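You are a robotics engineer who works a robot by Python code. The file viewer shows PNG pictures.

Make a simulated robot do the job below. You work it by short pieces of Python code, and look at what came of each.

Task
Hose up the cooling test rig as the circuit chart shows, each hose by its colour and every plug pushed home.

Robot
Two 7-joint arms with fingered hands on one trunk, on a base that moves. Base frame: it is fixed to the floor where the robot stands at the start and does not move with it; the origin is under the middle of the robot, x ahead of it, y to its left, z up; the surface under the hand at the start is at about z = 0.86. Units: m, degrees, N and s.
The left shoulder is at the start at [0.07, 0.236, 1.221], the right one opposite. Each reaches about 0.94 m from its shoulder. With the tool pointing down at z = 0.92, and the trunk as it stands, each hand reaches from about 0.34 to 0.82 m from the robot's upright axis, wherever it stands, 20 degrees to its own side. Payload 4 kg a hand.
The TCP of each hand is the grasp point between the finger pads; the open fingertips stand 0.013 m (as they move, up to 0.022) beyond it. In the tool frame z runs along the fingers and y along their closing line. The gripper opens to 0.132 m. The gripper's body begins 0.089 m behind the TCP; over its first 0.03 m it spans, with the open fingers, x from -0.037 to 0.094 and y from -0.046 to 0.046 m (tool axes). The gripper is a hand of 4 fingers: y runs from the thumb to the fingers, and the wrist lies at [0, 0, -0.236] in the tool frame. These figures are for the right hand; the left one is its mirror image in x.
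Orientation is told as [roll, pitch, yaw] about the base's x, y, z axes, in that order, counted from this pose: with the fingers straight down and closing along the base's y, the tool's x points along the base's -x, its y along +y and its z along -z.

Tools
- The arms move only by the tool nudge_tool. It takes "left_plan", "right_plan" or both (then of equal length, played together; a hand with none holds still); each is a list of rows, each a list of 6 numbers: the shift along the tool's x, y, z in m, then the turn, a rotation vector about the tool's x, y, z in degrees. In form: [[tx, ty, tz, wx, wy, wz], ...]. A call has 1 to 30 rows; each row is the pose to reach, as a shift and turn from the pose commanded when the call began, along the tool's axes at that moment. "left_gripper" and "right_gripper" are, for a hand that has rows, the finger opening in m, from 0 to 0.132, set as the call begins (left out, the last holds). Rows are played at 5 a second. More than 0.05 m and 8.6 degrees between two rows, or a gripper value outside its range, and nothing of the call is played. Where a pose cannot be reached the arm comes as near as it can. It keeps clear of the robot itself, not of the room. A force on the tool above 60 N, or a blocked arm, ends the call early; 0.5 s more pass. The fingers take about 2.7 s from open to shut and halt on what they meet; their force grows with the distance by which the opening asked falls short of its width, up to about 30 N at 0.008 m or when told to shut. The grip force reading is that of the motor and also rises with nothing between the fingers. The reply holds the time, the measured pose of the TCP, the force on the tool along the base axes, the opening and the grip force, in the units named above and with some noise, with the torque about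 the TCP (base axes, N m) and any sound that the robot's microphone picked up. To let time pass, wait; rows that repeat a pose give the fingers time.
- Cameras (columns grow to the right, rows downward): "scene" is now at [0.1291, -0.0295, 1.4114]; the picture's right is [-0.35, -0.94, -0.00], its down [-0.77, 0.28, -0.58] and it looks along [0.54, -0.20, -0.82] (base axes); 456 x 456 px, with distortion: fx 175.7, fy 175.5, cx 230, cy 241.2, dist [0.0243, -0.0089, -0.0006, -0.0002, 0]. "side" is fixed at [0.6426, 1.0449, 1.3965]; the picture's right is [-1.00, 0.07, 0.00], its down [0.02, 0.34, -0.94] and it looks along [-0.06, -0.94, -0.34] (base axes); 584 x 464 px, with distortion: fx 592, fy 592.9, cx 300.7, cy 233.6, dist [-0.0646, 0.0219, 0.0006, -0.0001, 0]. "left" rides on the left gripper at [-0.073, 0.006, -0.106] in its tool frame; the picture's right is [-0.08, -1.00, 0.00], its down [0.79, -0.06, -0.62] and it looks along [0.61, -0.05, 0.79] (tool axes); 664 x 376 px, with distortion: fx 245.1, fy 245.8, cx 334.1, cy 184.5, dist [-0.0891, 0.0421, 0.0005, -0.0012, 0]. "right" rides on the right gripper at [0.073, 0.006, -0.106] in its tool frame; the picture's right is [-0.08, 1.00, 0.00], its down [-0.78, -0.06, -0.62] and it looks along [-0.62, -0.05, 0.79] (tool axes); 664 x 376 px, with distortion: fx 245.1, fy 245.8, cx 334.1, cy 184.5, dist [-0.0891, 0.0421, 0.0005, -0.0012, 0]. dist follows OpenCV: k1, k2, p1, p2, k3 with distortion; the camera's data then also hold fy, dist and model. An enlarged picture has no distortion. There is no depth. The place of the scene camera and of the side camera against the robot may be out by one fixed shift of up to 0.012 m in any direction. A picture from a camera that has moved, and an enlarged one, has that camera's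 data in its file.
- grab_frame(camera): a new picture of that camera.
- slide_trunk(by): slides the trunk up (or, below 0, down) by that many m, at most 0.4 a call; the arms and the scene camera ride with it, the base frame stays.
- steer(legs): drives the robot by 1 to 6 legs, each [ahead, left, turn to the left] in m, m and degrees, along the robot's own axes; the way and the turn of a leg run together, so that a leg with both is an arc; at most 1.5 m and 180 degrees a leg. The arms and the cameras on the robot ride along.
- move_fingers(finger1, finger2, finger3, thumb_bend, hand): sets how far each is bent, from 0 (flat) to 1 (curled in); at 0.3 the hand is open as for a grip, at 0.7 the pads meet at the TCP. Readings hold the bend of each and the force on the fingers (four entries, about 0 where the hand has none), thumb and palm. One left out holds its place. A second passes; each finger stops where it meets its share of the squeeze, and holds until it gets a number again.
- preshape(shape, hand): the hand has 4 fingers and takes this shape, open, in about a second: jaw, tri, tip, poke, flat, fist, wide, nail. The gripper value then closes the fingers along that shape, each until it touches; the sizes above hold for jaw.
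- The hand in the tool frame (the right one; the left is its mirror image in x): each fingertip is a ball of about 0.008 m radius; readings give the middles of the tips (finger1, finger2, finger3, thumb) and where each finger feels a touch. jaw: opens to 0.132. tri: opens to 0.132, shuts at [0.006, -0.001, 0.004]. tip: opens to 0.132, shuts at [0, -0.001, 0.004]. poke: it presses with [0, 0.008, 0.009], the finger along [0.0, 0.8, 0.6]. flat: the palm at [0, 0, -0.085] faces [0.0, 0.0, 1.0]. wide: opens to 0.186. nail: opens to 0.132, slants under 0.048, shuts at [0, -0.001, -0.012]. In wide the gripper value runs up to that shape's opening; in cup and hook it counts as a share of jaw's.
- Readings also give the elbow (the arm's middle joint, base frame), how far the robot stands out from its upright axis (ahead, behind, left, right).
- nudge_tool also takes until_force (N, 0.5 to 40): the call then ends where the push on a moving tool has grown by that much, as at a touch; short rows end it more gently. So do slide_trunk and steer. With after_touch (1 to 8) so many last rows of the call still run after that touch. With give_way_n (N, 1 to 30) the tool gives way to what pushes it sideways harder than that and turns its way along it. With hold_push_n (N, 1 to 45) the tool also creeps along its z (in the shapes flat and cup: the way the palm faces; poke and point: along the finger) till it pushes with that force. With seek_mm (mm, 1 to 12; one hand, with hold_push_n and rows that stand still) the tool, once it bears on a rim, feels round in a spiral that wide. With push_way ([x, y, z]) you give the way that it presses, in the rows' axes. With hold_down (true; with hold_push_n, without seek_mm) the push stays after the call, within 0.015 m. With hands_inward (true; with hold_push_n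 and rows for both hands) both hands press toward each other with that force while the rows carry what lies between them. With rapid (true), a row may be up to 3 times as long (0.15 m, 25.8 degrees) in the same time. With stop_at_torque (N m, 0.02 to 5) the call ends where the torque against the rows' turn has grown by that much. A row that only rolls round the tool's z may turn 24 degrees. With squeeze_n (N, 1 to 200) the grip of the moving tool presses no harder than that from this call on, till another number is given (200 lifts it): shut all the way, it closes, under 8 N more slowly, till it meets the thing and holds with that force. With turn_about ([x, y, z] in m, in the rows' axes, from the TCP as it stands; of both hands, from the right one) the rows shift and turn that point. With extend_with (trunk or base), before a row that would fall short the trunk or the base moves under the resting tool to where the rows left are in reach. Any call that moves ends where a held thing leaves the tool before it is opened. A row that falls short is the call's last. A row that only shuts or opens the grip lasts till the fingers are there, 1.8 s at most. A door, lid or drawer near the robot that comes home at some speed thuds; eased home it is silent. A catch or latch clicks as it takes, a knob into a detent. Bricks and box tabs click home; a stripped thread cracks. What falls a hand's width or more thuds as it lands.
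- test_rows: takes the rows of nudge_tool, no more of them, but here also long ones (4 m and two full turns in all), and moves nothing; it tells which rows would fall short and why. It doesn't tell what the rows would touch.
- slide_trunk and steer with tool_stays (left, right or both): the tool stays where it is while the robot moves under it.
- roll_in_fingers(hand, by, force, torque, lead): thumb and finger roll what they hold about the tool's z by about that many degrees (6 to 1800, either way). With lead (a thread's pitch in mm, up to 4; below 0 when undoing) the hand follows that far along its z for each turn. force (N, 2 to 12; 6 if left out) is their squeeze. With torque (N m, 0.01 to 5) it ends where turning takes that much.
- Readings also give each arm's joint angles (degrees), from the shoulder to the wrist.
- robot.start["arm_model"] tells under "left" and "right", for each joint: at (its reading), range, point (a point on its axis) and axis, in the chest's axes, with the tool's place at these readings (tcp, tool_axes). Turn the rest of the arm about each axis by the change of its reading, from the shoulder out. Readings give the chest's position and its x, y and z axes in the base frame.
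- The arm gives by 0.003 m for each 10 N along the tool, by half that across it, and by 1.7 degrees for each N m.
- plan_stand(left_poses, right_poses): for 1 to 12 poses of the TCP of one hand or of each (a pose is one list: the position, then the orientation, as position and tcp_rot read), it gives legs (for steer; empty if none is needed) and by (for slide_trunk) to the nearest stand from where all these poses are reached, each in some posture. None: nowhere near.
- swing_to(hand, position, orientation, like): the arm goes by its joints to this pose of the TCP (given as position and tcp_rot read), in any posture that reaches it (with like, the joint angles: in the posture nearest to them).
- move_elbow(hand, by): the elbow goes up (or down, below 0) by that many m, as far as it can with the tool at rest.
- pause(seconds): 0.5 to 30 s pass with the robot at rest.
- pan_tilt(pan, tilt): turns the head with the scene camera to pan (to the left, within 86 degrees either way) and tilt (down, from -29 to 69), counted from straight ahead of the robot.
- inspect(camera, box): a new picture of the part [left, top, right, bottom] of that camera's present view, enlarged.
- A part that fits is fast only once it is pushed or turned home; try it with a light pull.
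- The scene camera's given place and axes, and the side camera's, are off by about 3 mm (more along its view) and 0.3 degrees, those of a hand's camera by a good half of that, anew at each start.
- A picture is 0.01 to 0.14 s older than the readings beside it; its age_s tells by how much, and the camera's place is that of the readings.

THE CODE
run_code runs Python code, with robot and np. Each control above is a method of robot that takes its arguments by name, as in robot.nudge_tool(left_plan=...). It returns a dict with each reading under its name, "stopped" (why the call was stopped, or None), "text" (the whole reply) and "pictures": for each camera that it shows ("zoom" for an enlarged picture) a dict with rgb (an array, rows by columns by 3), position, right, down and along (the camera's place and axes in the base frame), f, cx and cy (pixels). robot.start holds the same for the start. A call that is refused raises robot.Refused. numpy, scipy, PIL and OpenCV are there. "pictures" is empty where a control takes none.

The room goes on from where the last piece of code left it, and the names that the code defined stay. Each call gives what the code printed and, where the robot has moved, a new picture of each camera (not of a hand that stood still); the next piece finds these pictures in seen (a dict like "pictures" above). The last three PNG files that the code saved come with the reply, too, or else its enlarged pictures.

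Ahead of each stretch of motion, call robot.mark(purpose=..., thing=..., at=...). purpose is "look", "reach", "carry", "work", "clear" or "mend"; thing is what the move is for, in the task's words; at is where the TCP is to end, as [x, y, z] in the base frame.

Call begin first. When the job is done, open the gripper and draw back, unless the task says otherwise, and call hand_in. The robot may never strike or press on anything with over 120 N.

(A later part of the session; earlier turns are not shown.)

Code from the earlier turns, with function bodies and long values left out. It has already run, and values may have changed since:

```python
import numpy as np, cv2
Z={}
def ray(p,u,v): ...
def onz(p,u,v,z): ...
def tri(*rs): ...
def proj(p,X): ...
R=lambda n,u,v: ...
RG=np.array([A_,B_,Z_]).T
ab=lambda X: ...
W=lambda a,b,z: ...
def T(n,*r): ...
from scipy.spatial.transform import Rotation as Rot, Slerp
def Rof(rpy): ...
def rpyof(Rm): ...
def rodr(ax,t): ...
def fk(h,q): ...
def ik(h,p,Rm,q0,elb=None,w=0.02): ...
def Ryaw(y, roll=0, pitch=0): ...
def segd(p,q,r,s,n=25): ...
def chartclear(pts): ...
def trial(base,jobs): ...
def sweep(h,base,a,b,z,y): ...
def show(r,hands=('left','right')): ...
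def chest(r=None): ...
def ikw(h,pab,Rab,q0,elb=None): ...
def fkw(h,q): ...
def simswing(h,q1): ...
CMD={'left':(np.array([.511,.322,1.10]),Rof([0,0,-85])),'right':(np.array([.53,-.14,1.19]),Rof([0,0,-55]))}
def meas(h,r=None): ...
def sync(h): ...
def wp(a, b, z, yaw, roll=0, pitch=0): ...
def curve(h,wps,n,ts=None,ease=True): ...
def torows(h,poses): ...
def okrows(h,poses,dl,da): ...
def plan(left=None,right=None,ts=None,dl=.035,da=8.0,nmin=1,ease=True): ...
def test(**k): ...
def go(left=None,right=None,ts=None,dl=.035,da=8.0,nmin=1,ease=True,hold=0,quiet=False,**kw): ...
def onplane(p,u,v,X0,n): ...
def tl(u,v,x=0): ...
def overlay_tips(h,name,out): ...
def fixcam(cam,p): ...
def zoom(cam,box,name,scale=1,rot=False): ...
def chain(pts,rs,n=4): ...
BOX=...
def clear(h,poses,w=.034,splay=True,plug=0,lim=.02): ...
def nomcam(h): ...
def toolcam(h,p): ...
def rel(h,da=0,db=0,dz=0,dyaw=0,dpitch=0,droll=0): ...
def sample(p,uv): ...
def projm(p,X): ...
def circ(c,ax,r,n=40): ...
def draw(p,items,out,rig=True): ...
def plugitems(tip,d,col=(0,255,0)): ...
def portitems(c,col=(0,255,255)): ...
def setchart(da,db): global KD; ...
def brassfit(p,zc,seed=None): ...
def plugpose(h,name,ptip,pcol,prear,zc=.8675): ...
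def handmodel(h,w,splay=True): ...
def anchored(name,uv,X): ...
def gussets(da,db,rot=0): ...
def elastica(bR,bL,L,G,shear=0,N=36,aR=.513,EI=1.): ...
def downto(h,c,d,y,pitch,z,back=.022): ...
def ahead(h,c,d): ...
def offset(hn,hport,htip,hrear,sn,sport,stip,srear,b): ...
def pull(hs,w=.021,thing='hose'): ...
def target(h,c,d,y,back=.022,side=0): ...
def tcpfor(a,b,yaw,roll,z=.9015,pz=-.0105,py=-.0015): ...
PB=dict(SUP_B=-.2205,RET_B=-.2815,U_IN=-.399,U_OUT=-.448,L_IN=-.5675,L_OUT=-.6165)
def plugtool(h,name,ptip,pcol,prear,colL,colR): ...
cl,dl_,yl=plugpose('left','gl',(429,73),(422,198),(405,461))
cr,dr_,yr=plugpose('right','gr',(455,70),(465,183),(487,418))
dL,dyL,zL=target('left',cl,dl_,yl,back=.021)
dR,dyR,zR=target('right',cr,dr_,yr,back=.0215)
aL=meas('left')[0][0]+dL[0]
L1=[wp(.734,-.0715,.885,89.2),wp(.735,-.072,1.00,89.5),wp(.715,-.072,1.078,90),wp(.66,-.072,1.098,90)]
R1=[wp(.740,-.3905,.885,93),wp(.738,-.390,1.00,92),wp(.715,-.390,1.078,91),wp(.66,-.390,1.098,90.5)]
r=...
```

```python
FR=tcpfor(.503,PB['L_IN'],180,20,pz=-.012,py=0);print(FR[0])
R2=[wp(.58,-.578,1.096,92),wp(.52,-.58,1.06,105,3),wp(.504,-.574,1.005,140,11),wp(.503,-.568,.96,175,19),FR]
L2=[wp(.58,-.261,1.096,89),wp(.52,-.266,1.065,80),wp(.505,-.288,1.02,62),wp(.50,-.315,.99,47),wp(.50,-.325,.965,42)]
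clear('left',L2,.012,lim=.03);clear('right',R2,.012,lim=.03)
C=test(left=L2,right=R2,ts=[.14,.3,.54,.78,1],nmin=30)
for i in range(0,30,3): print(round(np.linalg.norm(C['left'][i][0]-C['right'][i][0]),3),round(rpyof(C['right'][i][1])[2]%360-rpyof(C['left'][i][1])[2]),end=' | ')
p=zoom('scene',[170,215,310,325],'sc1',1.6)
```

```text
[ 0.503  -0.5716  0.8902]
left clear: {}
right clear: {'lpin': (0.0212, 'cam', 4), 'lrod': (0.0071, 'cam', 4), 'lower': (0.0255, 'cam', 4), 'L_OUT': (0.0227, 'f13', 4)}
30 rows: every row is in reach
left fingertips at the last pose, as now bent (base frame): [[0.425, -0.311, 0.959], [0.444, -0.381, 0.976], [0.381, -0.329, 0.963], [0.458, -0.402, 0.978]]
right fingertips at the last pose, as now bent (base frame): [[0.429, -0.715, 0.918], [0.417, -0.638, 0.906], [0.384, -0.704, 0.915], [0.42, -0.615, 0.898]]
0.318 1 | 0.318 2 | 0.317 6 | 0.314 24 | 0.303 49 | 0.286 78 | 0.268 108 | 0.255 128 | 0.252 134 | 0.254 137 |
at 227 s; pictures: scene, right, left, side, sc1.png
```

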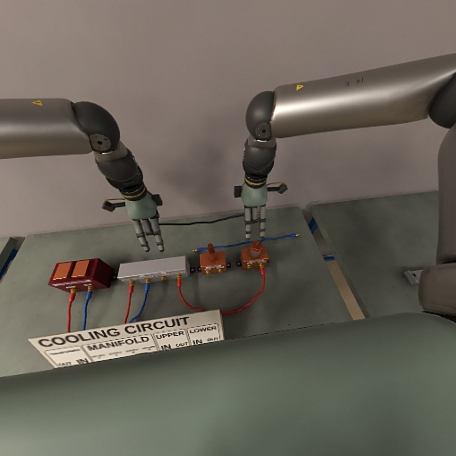

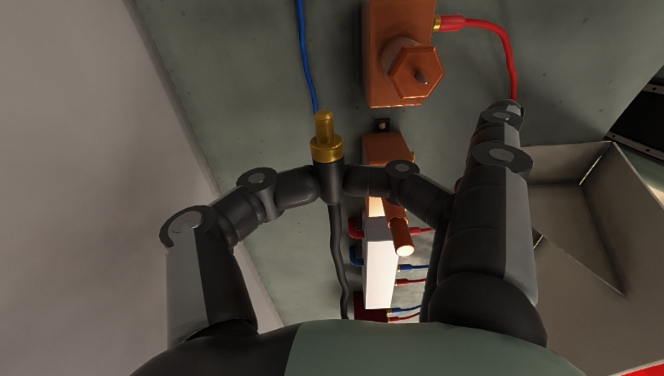

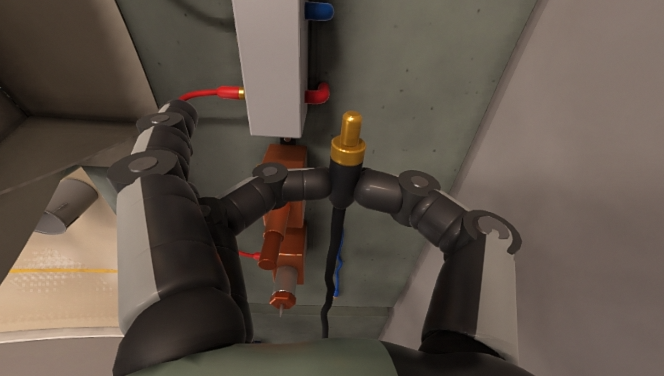

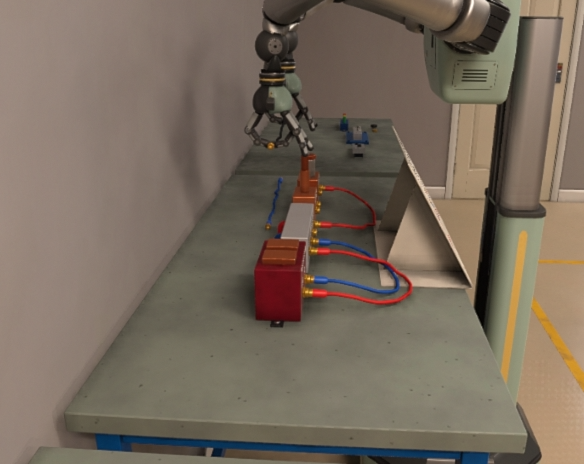

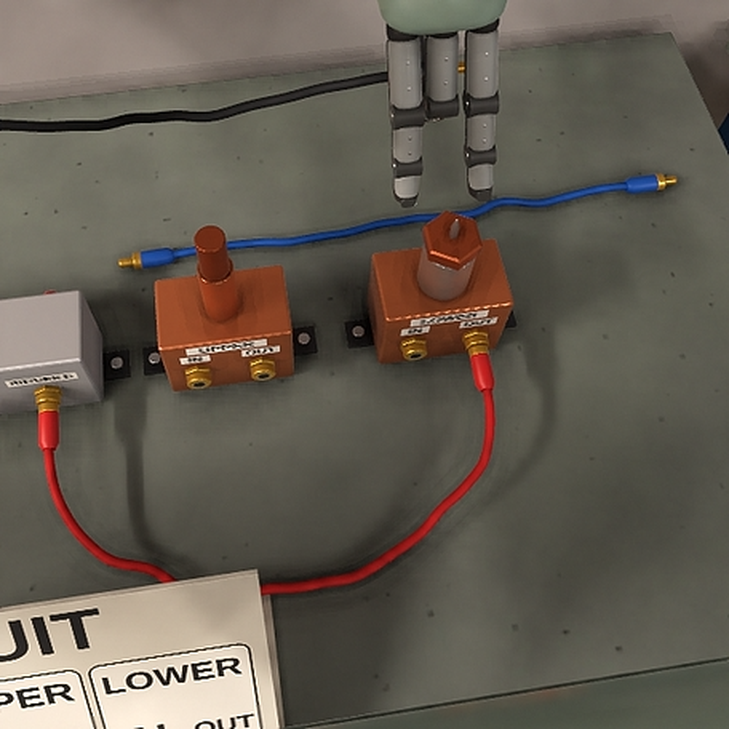

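```python
rr=robot.grab_frame(camera='right');print([ab(onz(fixcam('right',rr['pictures']['right']),*p,.9015)) for p in [(443,21)]] if False else '')
print('scene',[ab(onz(Z['sc1'],*p,.9015)) for p in((198,384),(263,375),(415,356))])
R2[-1]=(FR[0]+[0,0,.003],FR[1])
r=go(left=L2,right=R2,ts=[.14,.3,.54,.78,1],nmin=30)
p=zoom('right',[260,50,400,215],'gr',1.6)
p=zoom('side',[300,165,370,235],'gs',1.6)
p=zoom('scene',[225,245,285,305],'sc2',1.6)
```

```text
scene [array([ 0.5471, -0.3867,  0.9015]), array([ 0.5477, -0.437 ,  0.9015]), array([ 0.5474, -0.5566,  0.9015])]
t 233.8 stopped None
left ab [ 0.4992 -0.3203  0.9639] rpy [-0.1  0.1 42. ] F [ 0.1 -0.1  0.7] w 0.0088 gf 22.1 ff [0.0, 18.6, 0.0, 0.0, 18.8, 0.0] q [97.2, 24.0, -121.7, 127.0, -62.6, -11.6, -39.9] elb [ 0.54 -0.08  1.41]
right ab [ 0.5043 -0.5664  0.8933] rpy [  20.4    0.3 -179.9] F [ 0.9  0.1 -0.1] w 0.0089 gf 21.9 ff [0.1, 18.8, 0.1, 0.0, 18.7, 0.0] q [92.4, 2.3, -133.5, 111.0, -68.0, -7.2, -73.4] elb [ 0.56 -0.66  1.38]
left_touch [None, [-0.0002, 0.0052, -0.0125], None, [0.0002, -0.0096, -0.0119]]
right_touch [None, [0.0003, 0.0053, -0.0119], None, [0.0, -0.0091, -0.0134]]
left joints allow a turn about the tool's z of [140.0, -210.0]
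right joints allow a turn about the tool's z of [250.0, -100.0]
at 236 s; pictures: scene, right, left, side, gr.png, gs.png, sc2.png
```

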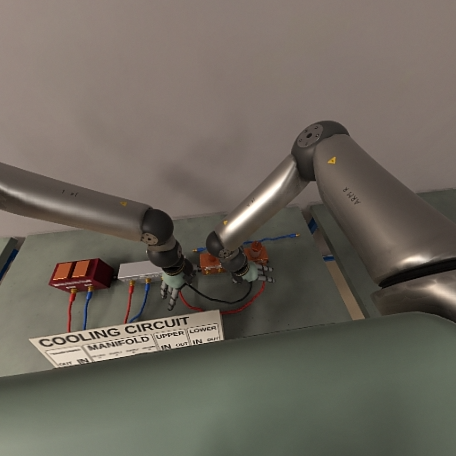

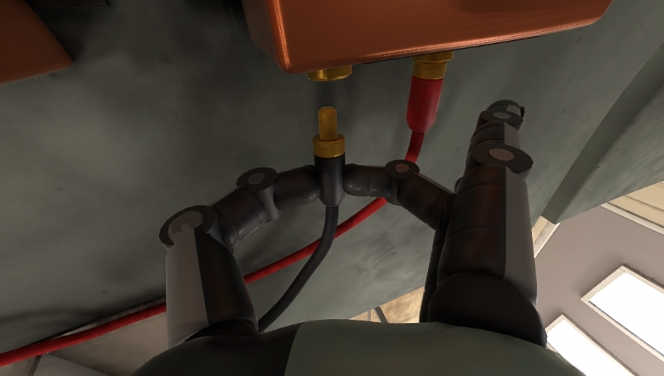

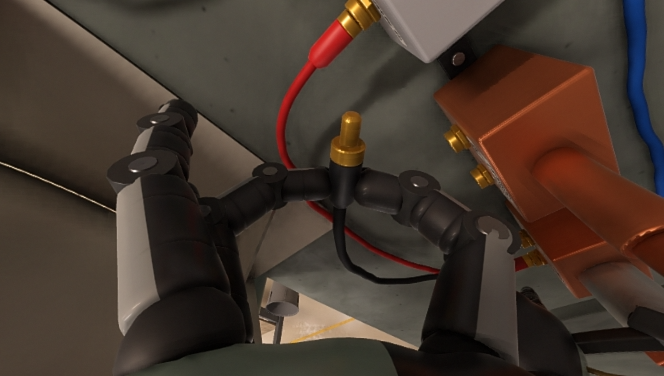

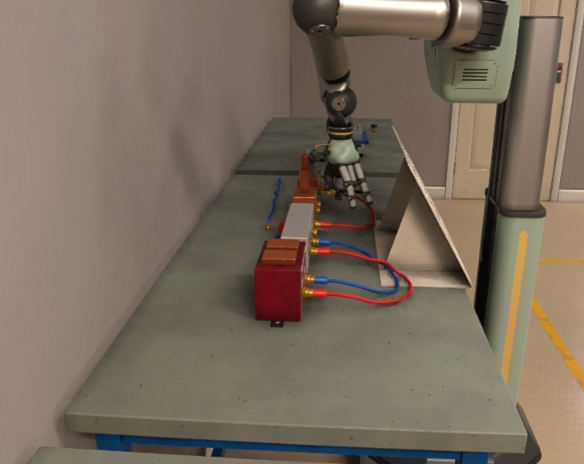

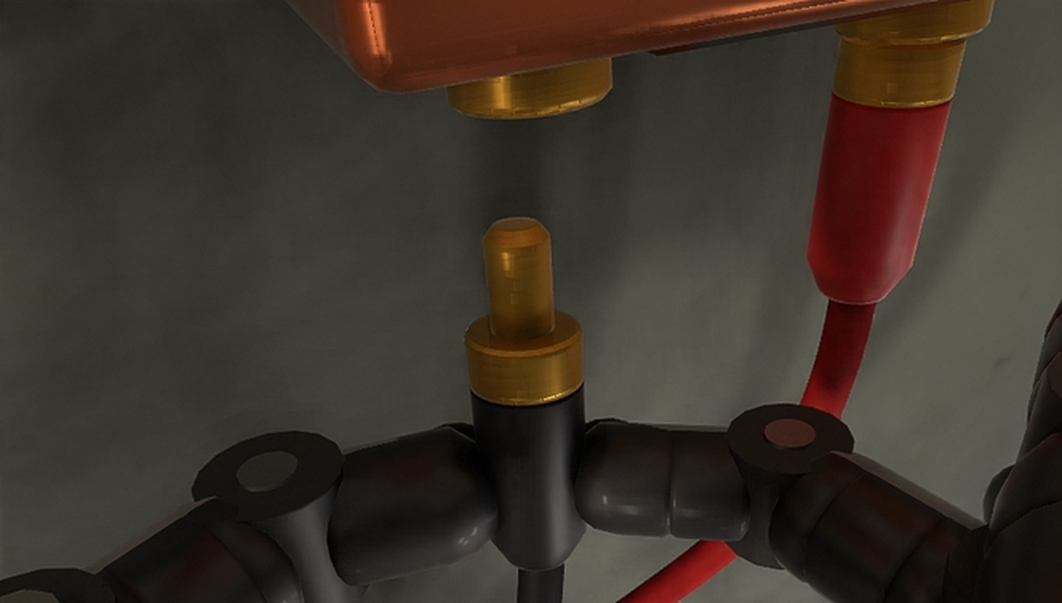

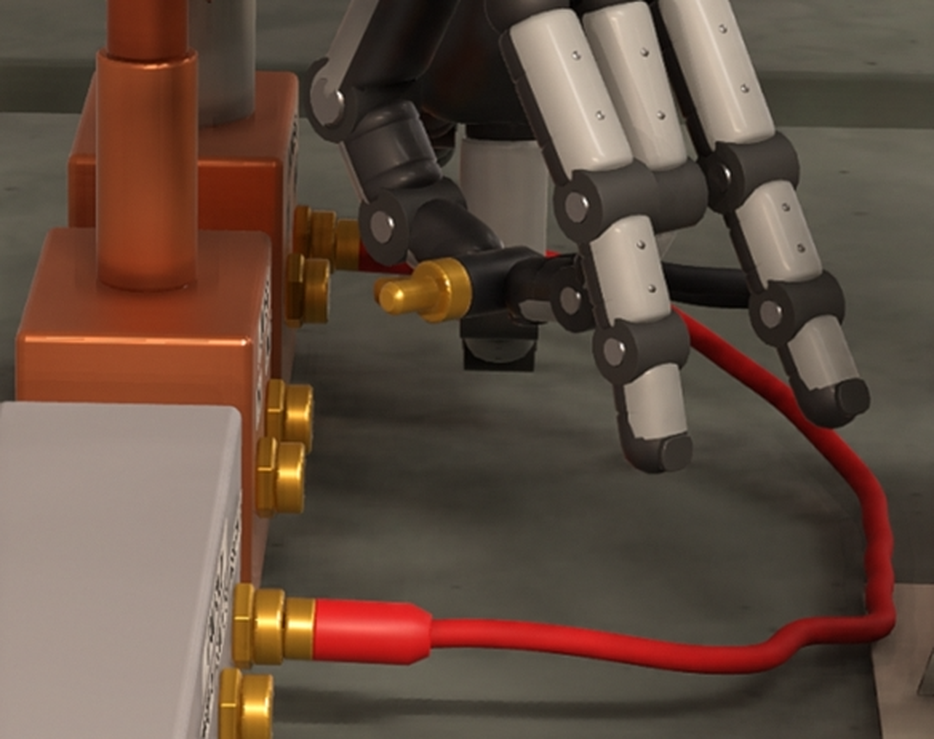

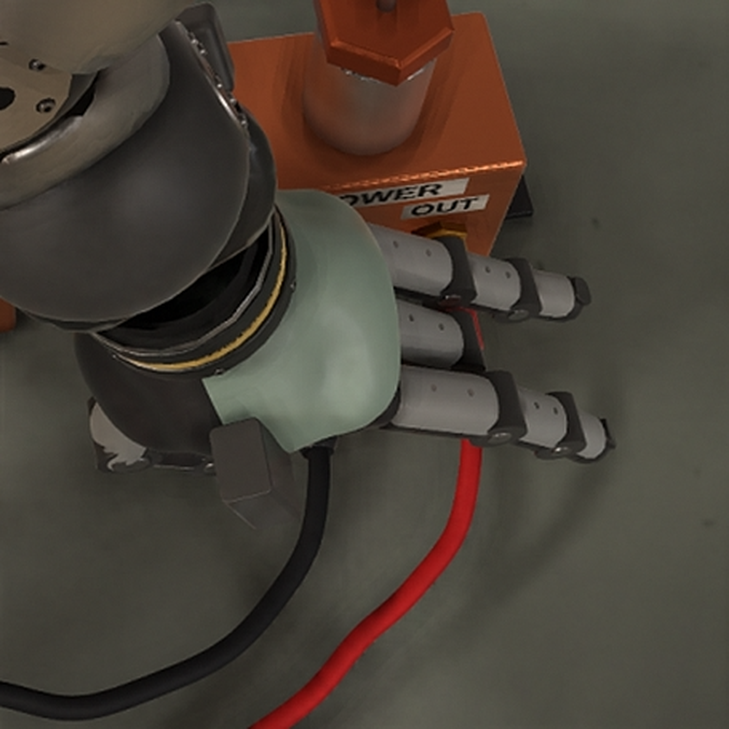

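```python
sync('left');sync('right')
oR=offset('gr',(531,98),(516,226),(540,556),'gs',(329,290),(374,293),None,PB['L_IN'])
plugtool('right','gr',(516,226),(523,331),(540,556),(466,334),(582,327))
P,Rm=meas('right');print('tip in tool',Rm.T@(np.array([.550,PB['L_IN'],.9015])+oR[0]-P))
print(ab(onz(Z['gr'],531,98,.9015)))
p=zoom('side',[312,180,342,205],'gs2',1.6)
```

```text
shift [-0.0028  0.0004  0.0006] tip-port [-0.0132  0.0035  0.0006] res 0.0004 yaw -1.5 noseup 0 len 0.0523
right collar by size [ 0.0191 -0.0002 -0.0048]
-0.009 [ 0.0346  0.0006 -0.009 ] [ 0.0213  0.0001 -0.009 ] [-0.0164 -0.0009 -0.009 ] 0.051
-0.011 [ 0.0354  0.0007 -0.011 ] [ 0.0223  0.0002 -0.011 ] [-0.0146 -0.0007 -0.011 ] 0.05
-0.013 [ 0.0361  0.0008 -0.013 ] [ 0.0233  0.0004 -0.013 ] [-0.0128 -0.0006 -0.013 ] 0.0489
tip in tool [ 0.0325  0.0008 -0.0089]
[ 0.551  -0.5677  0.9015]
at 239 s; pictures: gs2.png
```

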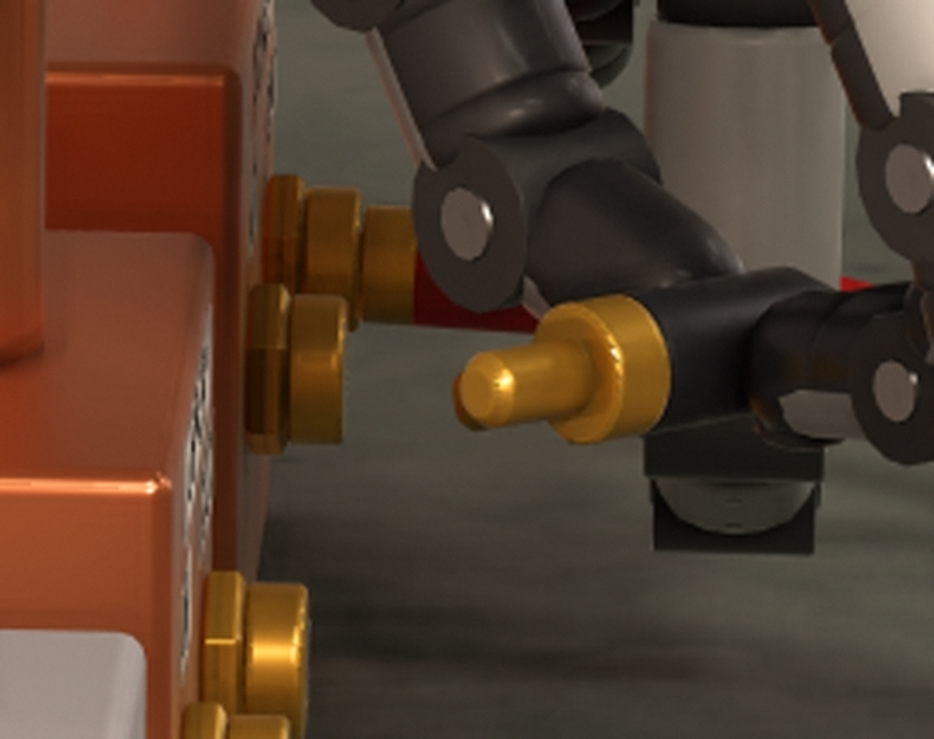

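```python
oR=offset('gr',(531,98),(516,226),(540,556),'gs2',(344,370),(455,401),None,PB['L_IN'])
def pitchlen(hn,hport,b,o,hrear,Ln=.049):
    PT=np.array([.548,b,.9015]);ph=anchored(hn,hport,PT);tip=PT+o
    o_,d=ray(ph,*hrear);o_=ab(o_);d=RG.T@d;d/=np.linalg.norm(d)
    v=o_-tip;B=v@d;s=-B+np.sqrt(B*B-(v@v-Ln*Ln));rear=o_+s*d;u=tip-rear
    print('rear',rear,'yaw',np.degrees(np.arctan2(u[1],u[0])).round(1),'noseup',np.degrees(np.arcsin(u[2]/Ln)).round(1))
    return rear
for Ln in(.048,.049,.05): rear=pitchlen('gr',(531,98),PB['L_IN'],oR[0],(540,556),Ln)
P,Rm=meas('right');print(P,'pinch centre',P+Rm@[0,-.001,-.0115])
```

```text
shift [-0.0028  0.0004  0.0006] tip-port [-0.0143  0.0025 -0.0027] res 0.0005 yaw -1.5 noseup 0 len 0.0542
rear [ 0.4864 -0.5614  0.9063] yaw -4.3 noseup -9.0
rear [ 0.4852 -0.5618  0.9049] yaw -3.7 noseup -7.2
rear [ 0.484  -0.5622  0.9037] yaw -3.2 noseup -5.6
[ 0.5043 -0.5664  0.8933] pinch centre [ 0.5043 -0.5615  0.9037]
at 239 s; pictures: none, as the robot has not moved
```

```python
def aim(h,o,yaw,noseup,port,gap,frac=1.):
    P,Rm=meas(h);tip=np.array(port)+o;tt=Rm.T@(tip-P)
    d=np.array([np.cos(np.radians(yaw))*np.cos(np.radians(noseup)),np.sin(np.radians(yaw))*np.cos(np.radians(noseup)),np.sin(np.radians(noseup))])
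    ax=np.cross(d,[1,0,0]);an=np.arcsin(np.linalg.norm(ax));dR=Rot.from_rotvec(ax/max(np.linalg.norm(ax),1e-9)*an*frac).as_matrix()
    Rn=dR@Rm;Pn=np.array(port)-[gap,0,0]-Rn@tt
    print(h,'tip in tool',tt,'dP',Pn-P,'rpy',np.round(rpyof(Rn),1))
    return (CMD[h][0]+Pn-P,dR@CMD[h][1])
T1=aim('right',oR[0],-3.7,-7,[.551,-.5677,.9015],.006,.9)
clear('right',[T1,(T1[0]+[.019,0,0],T1[1])],.012,lim=.02)
r=go(right=[T1],left=[rel('left',.004,0,-.012)],nmin=5)
p=zoom('right',[260,50,400,215],'gr',1.6)
p=zoom('side',[312,180,342,205],'gs2',1.6)
```

```text
right tip in tool [ 0.0324  0.0007 -0.0054] dP [ 0.0092 -0.0044 -0.0008] rpy [  20.6    6.6 -176.6]
right clear: {'lrod': (0.0103, 'f13', 1), 'L_OUT': (0.0116, 'f2', 1), 'lower': (-0.0011, 'f13', 1), 'L_IN': (0.0093, 'f2', 1)}
t 243.0 stopped None
left ab [ 0.5046 -0.322   0.9522] rpy [-0.2  0.1 42. ] F [ 0.3 -0.7 -0.9] w 0.0083 gf 22.2 ff [0.1, 18.7, 0.0, 0.0, 18.8, 0.0] q [95.7, 23.8, -122.4, 125.0, -61.7, -12.5, -41.6] elb [ 0.54 -0.08  1.4 ]
right ab [ 0.5129 -0.5705  0.8927] rpy [  20.3    6.3 -176.6] F [ 0.5  0.6 -0.1] w 0.0086 gf 22.4 ff [0.0, 18.7, 0.0, 0.0, 19.3, 0.1] q [92.5, 0.9, -135.3, 113.8, -68.6, -14.6, -70.4] elb [ 0.56 -0.65  1.38]
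left_touch [None, [0.0002, 0.0049, -0.0121], None, [0.0, -0.0087, -0.0132]]
right_touch [None, [0.0, 0.0058, -0.0117], None, [-0.0002, -0.0102, -0.0134]]
left joints allow a turn about the tool's z of [130.0, -210.0]
right joints allow a turn about the tool's z of [240.0, -100.0]
at 244 s; pictures: scene, right, left, side, gr.png, gs2.png
```

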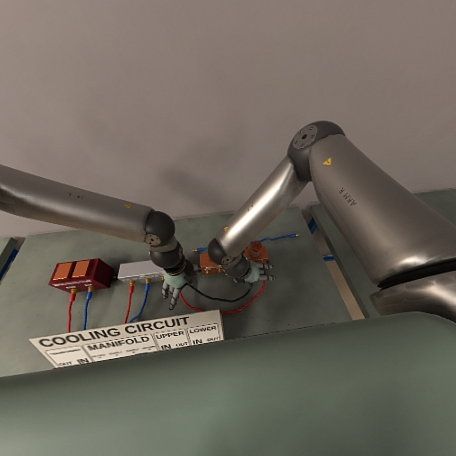

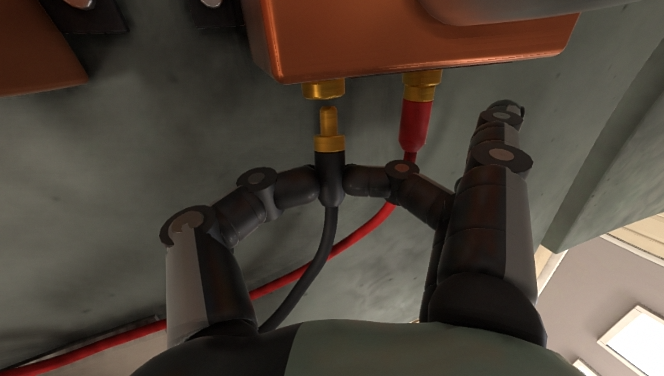

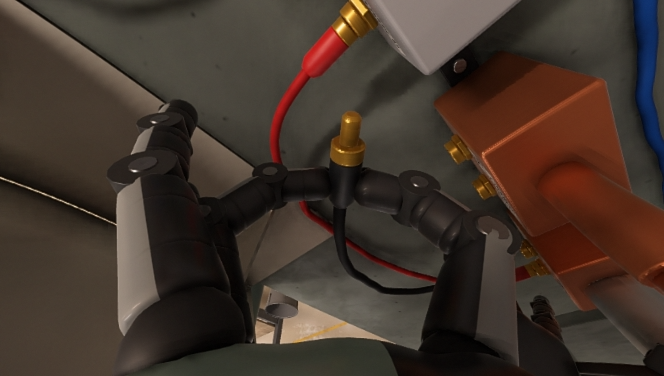

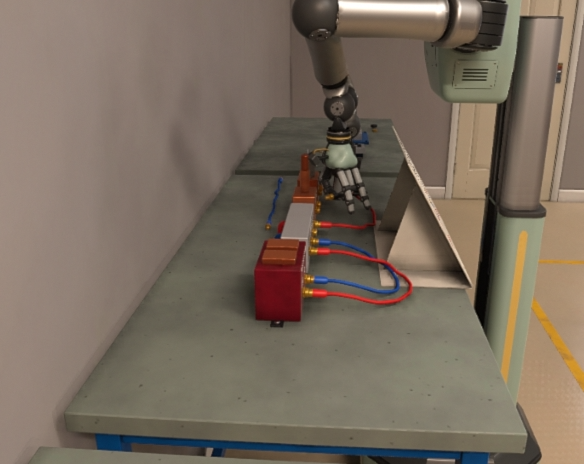

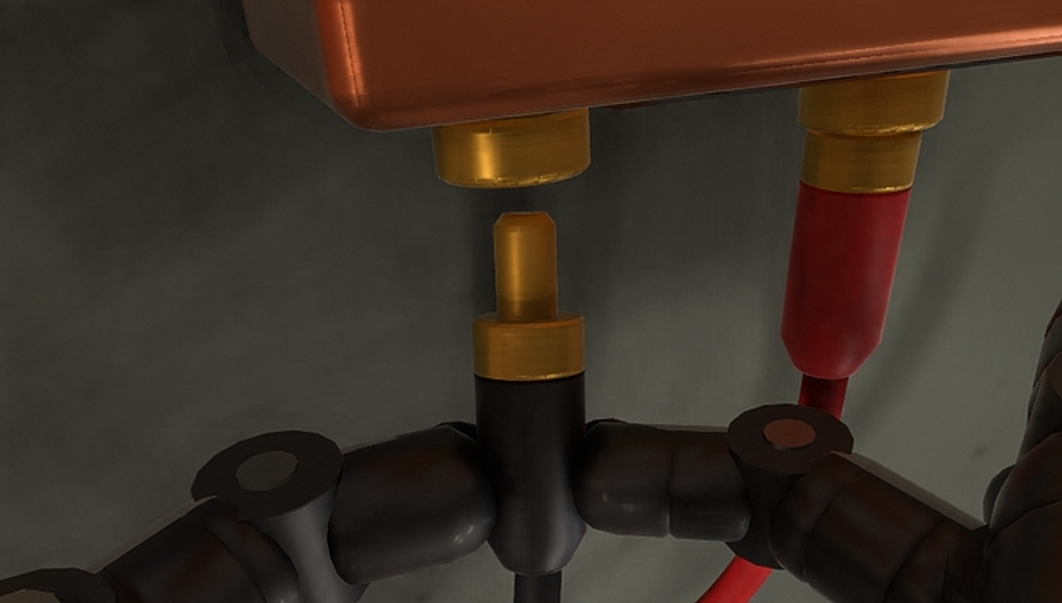

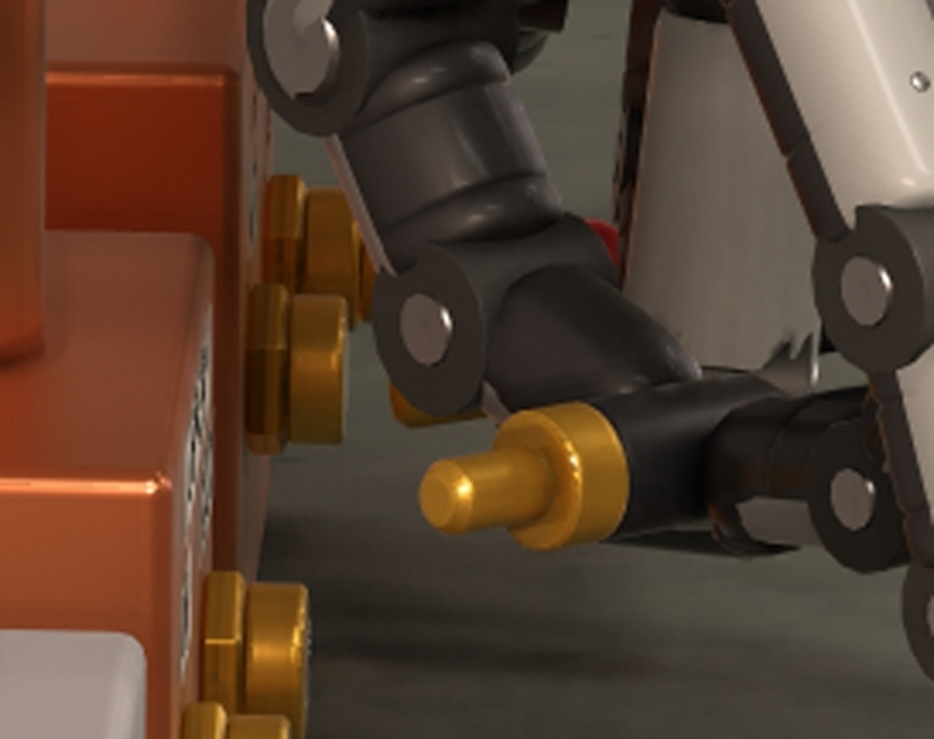

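```python
oR=offset('gr',(513,168),(525,213),(538,566),'gs2',(344,370),(391,401),None,PB['L_IN'])
for Ln in(.048,.05): rear=pitchlen('gr',(513,168),PB['L_IN'],oR[0],(538,566),Ln)
P,Rm=meas('right');print('pinch centre',P+Rm@[0,-.001,-.0115])
Lw=[rel('left',-.025,0,-.02,4)];clear('left',Lw,.012,lim=.03)
r=go(right=[rel('right',0,-oR[0][1],-oR[0][2])],left=Lw,nmin=6)
p=zoom('right',[260,50,400,215],'gr',1.6)
p=zoom('side',[312,180,342,205],'gs2',1.6)
```

```text
shift [-0.0034  0.0002  0.0006] tip-port [-0.0061 -0.0025 -0.0045] res 0.0003 yaw -1.9 noseup 0 len 0.054
rear [ 0.4951 -0.5653  0.9066] yaw -5.7 noseup -11.5
rear [ 0.4924 -0.5664  0.903 ] yaw -4.1 noseup -6.8
pinch centre [ 0.5115 -0.5657  0.9031]
left clear: {}
t 249.3 stopped None
left ab [ 0.4786 -0.3203  0.932 ] rpy [-0.3 -0.1 46. ] F [-0.3  1.2 -0.7] w 0.0083 gf 22.4 ff [0.0, 18.9, 0.0, 0.0, 18.8, 0.0] q [92.2, 22.9, -123.6, 126.6, -61.4, -17.5, -35.5] elb [ 0.54 -0.08  1.38]
right ab [ 0.5129 -0.5687  0.898 ] rpy [  20.3    6.3 -176.6] F [-0.2 -0.4 -1. ] w 0.0087 gf 21.8 ff [0.0, 18.8, 0.0, 0.1, 18.9, 0.1] q [93.1, 0.8, -134.8, 114.4, -69.0, -14.2, -69.9] elb [ 0.56 -0.65  1.39]
left_touch [None, [-0.0005, 0.0055, -0.0123], None, [-0.001, -0.0085, -0.0131]]
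right_touch [None, [0.0008, 0.0059, -0.0121], None, [0.0004, -0.008, -0.0121]]
left joints allow a turn about the tool's z of [140.0, -210.0]
right joints allow a turn about the tool's z of [240.0, -100.0]
at 249 s; pictures: scene, right, left, side, gr.png, gs2.png
```

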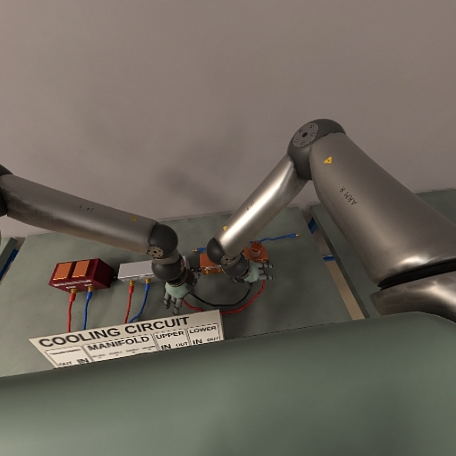

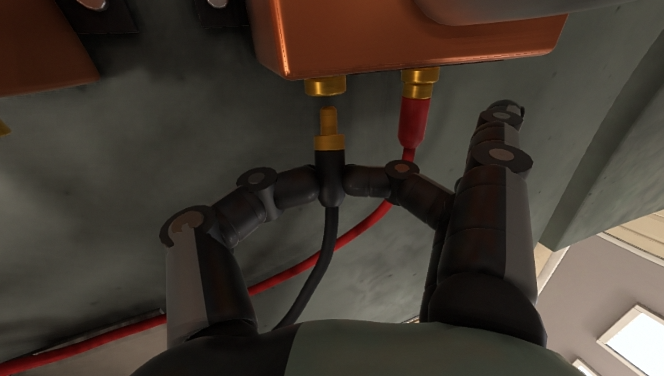

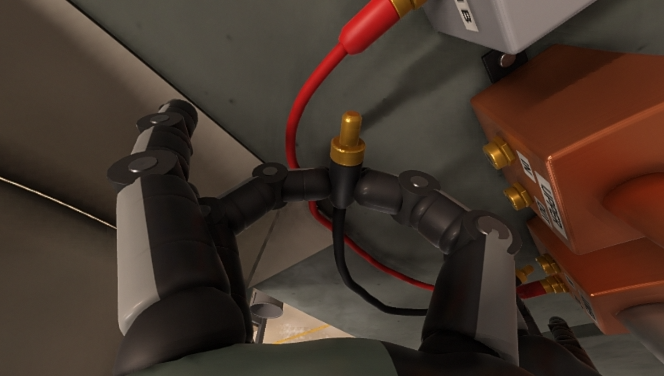

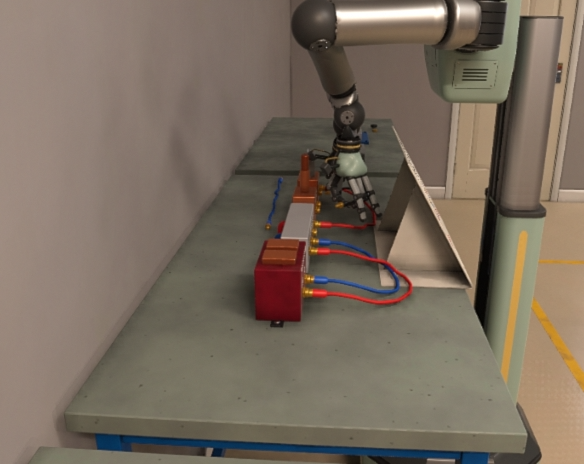

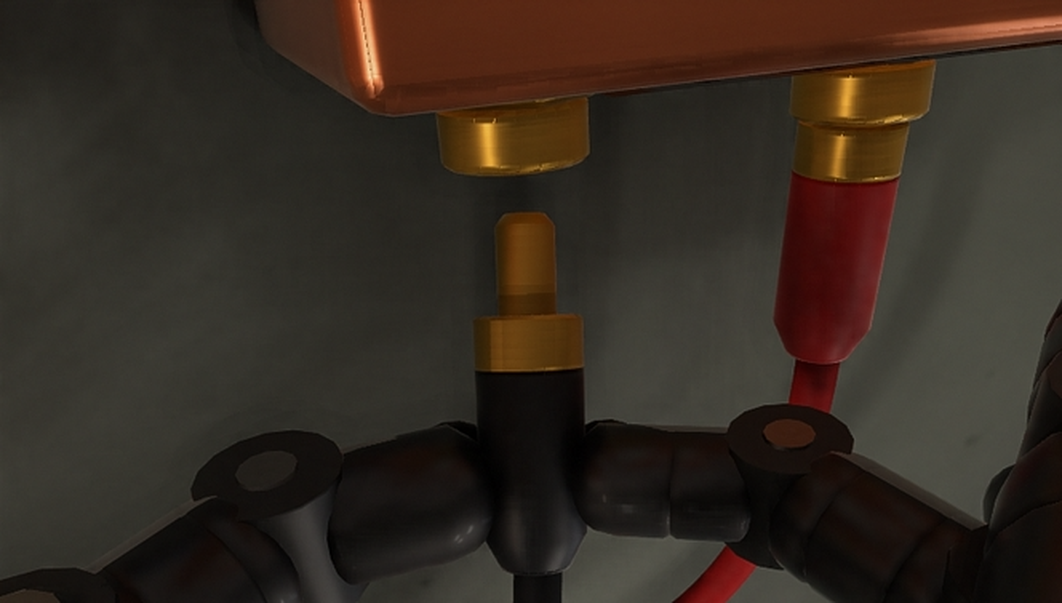

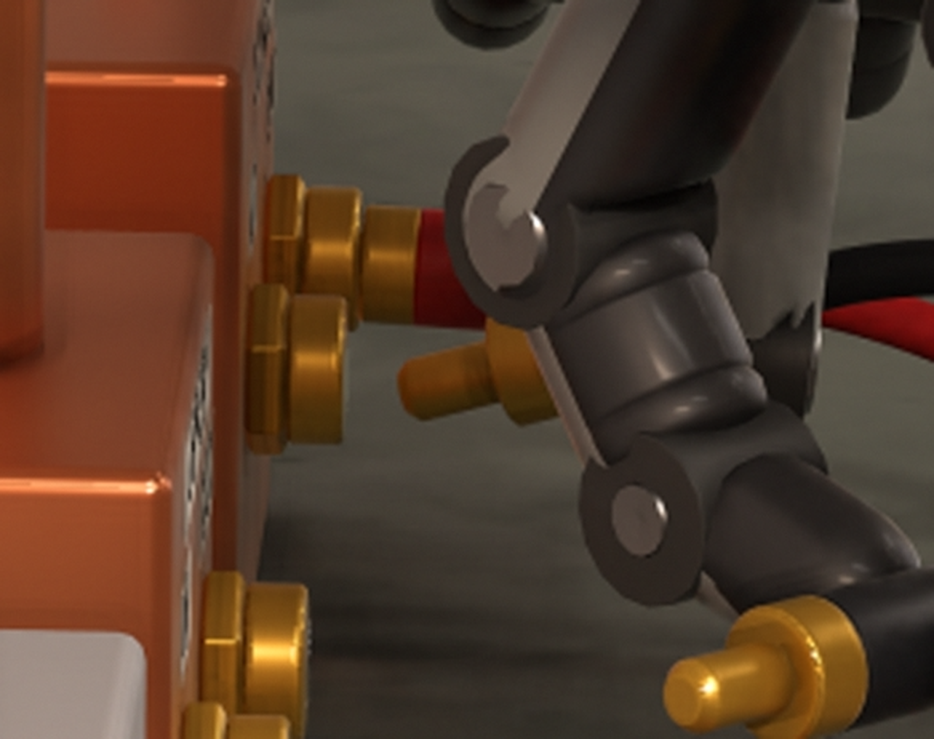

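```python
from scipy.optimize import least_squares, minimize
def rod(PL,RL,PR,RR,Ln=.306,N=14,kt=.75,x0=None,pivR=None,pivL=0,g=0):
    # frames: x along the hose from the left plug to the right plug. left: hose leaves along +x tool ; right: arrives along +x tool
    ds=Ln/N
    A=PL+RL@[0,0,-.0115];B=PR+RR@[0,0,-.0115]
    FA=RL@Rot.from_rotvec([0,np.radians(pivL),0]).as_matrix()
    def shape(x):
        Rs=Rot.from_rotvec(x[:3*(N+1)].reshape(-1,3)).as_matrix();F=FA;p=A+FA[:,0]*.014;P=[p]
        for i in range(N):
            F=F@Rs[i];p=p+F[:,0]*ds;P.append(p)
        return np.array(P),F@Rs[N]
    wt=np.ones((N+1,3));wt[:,0]=kt;wt[0]*=2;wt[-1]*=2;wt=np.sqrt(wt/ds).ravel()
    def f(x):
        P,F=shape(x);th=x[-1] if pivR is None else np.radians(pivR)
        FB=RR@Rot.from_rotvec([0,th,0]).as_matrix()
        return np.r_[wt*x[:-1],(P[-1]+FB[:,0]*.014-B)*3000,Rot.from_matrix(FB.T@F).as_rotvec()*300,1e-4*x[-1]]
    if x0 is None:
        rv=Rot.from_matrix(FA.T@RR).as_rotvec();x0=np.r_[np.tile(rv/(N+1),N+1),0]
    s=least_squares(f,x0,max_nfev=200);x=s.x;P,F=shape(x)
    k=x[:-1].reshape(-1,3);M_R=k[-1]*2/ds*[kt,1,1];M_L=k[0]*2/ds*[kt,1,1]
    return dict(x=x,P=P,F=F,piv=np.degrees(x[-1]),noseup=np.degrees(np.arcsin(F[2,0])),yaw=np.degrees(np.arctan2(F[1,0],F[0,0])),MR=M_R,ML=M_L)
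print('left x axis',Rof([0,0,90])[:,0],'right',Rof([0,0,90])[:,0],Rof([0,0,180])[:,0])
cases={'1':(wp(.4992,-.3203,.9639,42),wp(.5043,-.5664,.8933,180,20.4)),'2':(wp(.5046,-.322,.9522,42),wp(.5129,-.5705,.8927,183.4,20.3,6.3)),'3':(wp(.4786,-.3203,.932,46),wp(.5129,-.5687,.898,183.4,20.3,6.3))}
for k,(l,r_) in cases.items():
    s=rod(*l,*r_);s0=rod(*l,*r_,pivR=0)
    print(k,'free: piv',round(s['piv'],1),'noseup',round(s['noseup'],1),'yaw',round(s['yaw'],1),'| locked MR',s0['MR'].round(1),'ML',s0['ML'].round(1),'apex',s['P'][:,0].min().round(3))
p=zoom('side',[312,180,342,205],'gs2',1.6)
```

```text
left x axis [-0. -1.  0.] right [-0. -1.  0.] [ 1. -0.  0.]
1 free: piv -39.3 noseup -36.5 yaw -16.0 | locked MR [ -2.2  10.2 -12.7] ML [-2.2 -4.2 -3.9] apex 0.415
2 free: piv -45.6 noseup -36.1 yaw -14.5 | locked MR [ -1.9  11.3 -15. ] ML [-1.9 -4.6 -4.8] apex 0.421
3 free: piv -34.9 noseup -26.3 yaw -9.4 | locked MR [ -1.5   7.6 -11.9] ML [-1.5 -2.9 -3.7] apex 0.405
at 249 s; pictures: gs2.png
```

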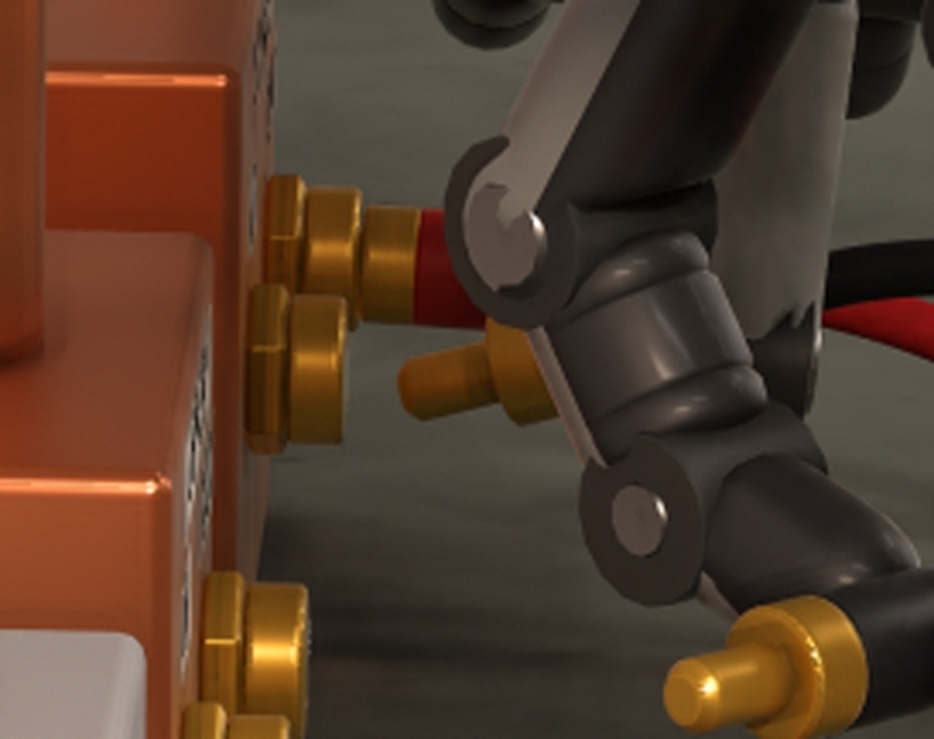

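```python
import itertools,time
t0=time.time()
Rr0=wp(.513,-.570,.891,180,20)
base=dict(a=.48,b=-.32,z=.932,yaw=46,roll=0,pitch=0)
def ev(rr=20,**k):
    d={**base,**k};l=wp(d['a'],d['b'],d['z'],d['yaw'],d['roll'],d['pitch']);r_=wp(.513,-.570,.891,180,rr)
    s0=rod(*l,*r_,pivR=0,N=10);return s0
for k in [{},dict(yaw=20),dict(yaw=0),dict(yaw=-20),dict(roll=20),dict(roll=-20),dict(pitch=20),dict(pitch=-20),dict(b=-.36),dict(b=-.36,yaw=10),dict(a=.45),dict(z=.912),dict(rr=12)]:
    s=ev(**k);print(k,'MR',s['MR'].round(1),'ML',s['ML'].round(1),'apex a',s['P'][:,0].min().round(3),'zmin',s['P'][:,2].min().round(3))
print(time.time()-t0)
```

```text
{} MR [ -1.6   6.6 -10.6] ML [-1.6 -2.3 -3.4] apex a 0.408 zmin 0.902
{'yaw': 20} MR [ -1.6   9.  -16.1] ML [ -1.6  -2.9 -16.7] apex a 0.411 zmin 0.902
{'yaw': 0} MR [ -1.6  11.4 -21.4] ML [ -1.6  -3.8 -29.2] apex a 0.415 zmin 0.902
{'yaw': -20} MR [ 12.9  20.1 -23.9] ML [ 12.9 -22.3 -37.8] apex a 0.422 zmin 0.902
{'roll': 20} MR [-0.8  6.5 -9.9] ML [-0.8 -1.  -3. ] apex a 0.407 zmin 0.902
{'roll': -20} MR [ -2.4   6.5 -11.4] ML [-2.4 -3.8 -3.1] apex a 0.409 zmin 0.902
{'pitch': 20} MR [ -1.8  10.1 -11.7] ML [-1.8 -7.4 -5.3] apex a 0.416 zmin 0.902
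{'pitch': -20} MR [ -1.3   3.6 -11. ] ML [-1.3  2.1 -2.6] apex a 0.406 zmin 0.902
{'b': -0.36} MR [-1.9  2.5 -1.8] ML [-1.9 -1.6  3.9] apex a 0.387 zmin 0.902
{'b': -0.36, 'yaw': 10} MR [-1.8  5.3 -8.1] ML [ -1.8  -2.3 -11.5] apex a 0.39 zmin 0.902
{'a': 0.45} MR [ -1.6   6.4 -10.1] ML [-1.6 -2.4 -6.5] apex a 0.395 zmin 0.902
{'z': 0.912} MR [ -1.3   5.  -10.5] ML [-1.3 -1.3 -2.8] apex a 0.406 zmin 0.902
{'rr': 12} MR [ -1.3   5.2 -11.9] ML [-1.3 -2.3 -3.7] apex a 0.409 zmin 0.902
2.0071778297424316
at 249 s; pictures: none, as the robot has not moved
```

```python
oR=offset('gr',(516,158),(525,212),(538,568),'gs2',(344,370),(401,395),(492,372),PB['L_IN'])
P,Rm=meas('right');pc=P+Rm@[0,-.001,-.0115];tip=np.array([.551,-.5677,.9015])+oR[0];u=tip-pc
print('pinch->tip',u,np.linalg.norm(u),'yaw',np.degrees(np.arctan2(u[1],u[0])),'up',np.degrees(np.arcsin(u[2]/np.linalg.norm(u))))
T1=aim('right',oR[0],-8,-16,[.551,-.5677,.9015],.008,.85)
for k in [dict(b=-.36),dict(b=-.365,yaw=52),dict(b=-.36,pitch=-12),dict(b=-.365,pitch=-12,yaw=50),dict(b=-.37,pitch=-12,yaw=50,z=.925)]:
    d={**base,**k};l=wp(d['a'],d['b'],d['z'],d['yaw'],d['roll'],d['pitch'])
    s=rod(*l,*T1,N=10);print(k,'free noseup',round(s['noseup'],1),'piv',round(s['piv'],1),'ML',s['ML'].round(1),'apex',s['P'][s['P'][:,0].argmin()].round(3))
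    clear('left',[l],.012,lim=.03)
clear('right',[T1,(T1[0]+[.021,0,0],T1[1])],.012,lim=.025)
```

```text
shift [-0.0031  0.0003  0.0005] tip-port [-0.0072 -0.0017 -0.0035] res 0.0002 yaw -7.3 noseup -17.8 len 0.0489
pinch->tip [ 0.0324 -0.0056 -0.0104] 0.03443277915531814 yaw -9.772840205089299 up -17.54231323716315
right tip in tool [0.0306 0.0012 0.0041] dP [ 0.0002 -0.0018 -0.0038] rpy [  22.    19.8 -169.5]
{'b': -0.36} free noseup -11.5 piv -33.9 ML [-1.8  0.   4.5] apex [ 0.385 -0.49   0.937]
left clear: {}
{'b': -0.365, 'yaw': 52} free noseup -6.7 piv -28.8 ML [-1.9 -0.5  7.2] apex [ 0.383 -0.495  0.933]
left clear: {'chart': (0.0224, 'f13', 0)}
{'b': -0.36, 'pitch': -12} free noseup -2.3 piv -24.1 ML [-1.5  0.4  4.4] apex [ 0.384 -0.49   0.914]
left clear: {}
{'b': -0.365, 'pitch': -12, 'yaw': 50} free noseup 2.0 piv -19.4 ML [-1.5 -0.4  6.3] apex [ 0.383 -0.494  0.909]
left clear: {'chart': (0.0239, 'f13', 0)}
{'b': -0.37, 'pitch': -12, 'yaw': 50, 'z': 0.925} free noseup 6.2 piv -15.0 ML [-1.3 -0.8  6.7] apex [ 0.382 -0.498  0.901]
left clear: {'chart': (0.0188, 'f13', 0)}
right clear: {'lower': (-0.0026, 'f13', 1), 'lrod': (0.0156, 'f13', 1), 'L_OUT': (0.0129, 'f2', 1), 'L_IN': (0.0098, 'f2', 1)}
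at 249 s; pictures: none, as the robot has not moved
```

```python
P,Rm=meas('right');tt=Rm.T@(tip-P)
dw=np.array([np.cos(np.radians(-7.5))*np.cos(np.radians(17.7)),np.sin(np.radians(-7.5))*np.cos(np.radians(17.7)),-np.sin(np.radians(17.7))]);dt=Rm.T@dw
print('plug dir in tool',dt,np.degrees(np.arctan2(dt[2],dt[0])))
Rn=Rof([20,0,181])@Rot.from_rotvec([0,np.radians(22),0]).as_matrix();print(Rn@dt,rpyof(Rn))
if (Rn@dt)[2]<-.3: Rn=Rof([20,0,181])@Rot.from_rotvec([0,-np.radians(22),0]).as_matrix();print(Rn@dt,rpyof(Rn))
Pn=np.array([.551-.009,-.5677,.9015])-Rn@tt
T1=(CMD['right'][0]+Pn-P,Rn@Rm.T@CMD['right'][1]);print(Pn)
BOX['lower']=(.5645,.623,-.641,-.543,.86,.948)
clear('right',[T1,(T1[0]+[.022,0,0],T1[1])],.012,lim=.03)
Lw=wp(.48,-.367,.928,50,0,-12)
s=rod(*Lw,*T1,N=10);print(s['noseup'],s['piv'])
clear('left',[Lw],.012,lim=.03)
SL,_=handmodel('left',.012);SR,_=handmodel('right',.012)
XL=Lw[0]+SL[:,:3]@Lw[1].T;XR=T1[0]+SR[:,:3]@T1[1].T
print('hand-hand',(np.linalg.norm(XL[:,None]-XR[None],axis=2)-SL[:,3][:,None]-SR[:,3][None]).min())
C=test(left=[Lw],right=[T1],nmin=8)
```

```text
plug dir in tool [0.8964 0.0288 0.4423] 26.262581508252065
[ 0.9976 -0.0351 -0.06  ] [  21.4327   20.6106 -171.1324]
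[ 0.5121 -0.5697  0.8938]
right clear: {'lower': (0.0013, 'f13', 1), 'lrod': (0.0175, 'f13', 1), 'L_IN': (0.0101, 'f2', 1), 'L_OUT': (0.0138, 'f2', 1)}
5.885713290046021 -16.08368055587863
left clear: {'chart': (0.0216, 'f13', 0)}
hand-hand 0.022428684059352916
8 rows: every row is in reach
left fingertips at the last pose, as now bent (base frame): [[0.389, -0.359, 0.929], [0.415, -0.427, 0.94], [0.348, -0.382, 0.923], [0.432, -0.446, 0.941]]
right fingertips at the last pose, as now bent (base frame): [[0.438, -0.716, 0.929], [0.42, -0.642, 0.907], [0.396, -0.712, 0.91], [0.423, -0.618, 0.9]]
at 249 s; pictures: scene, side
```

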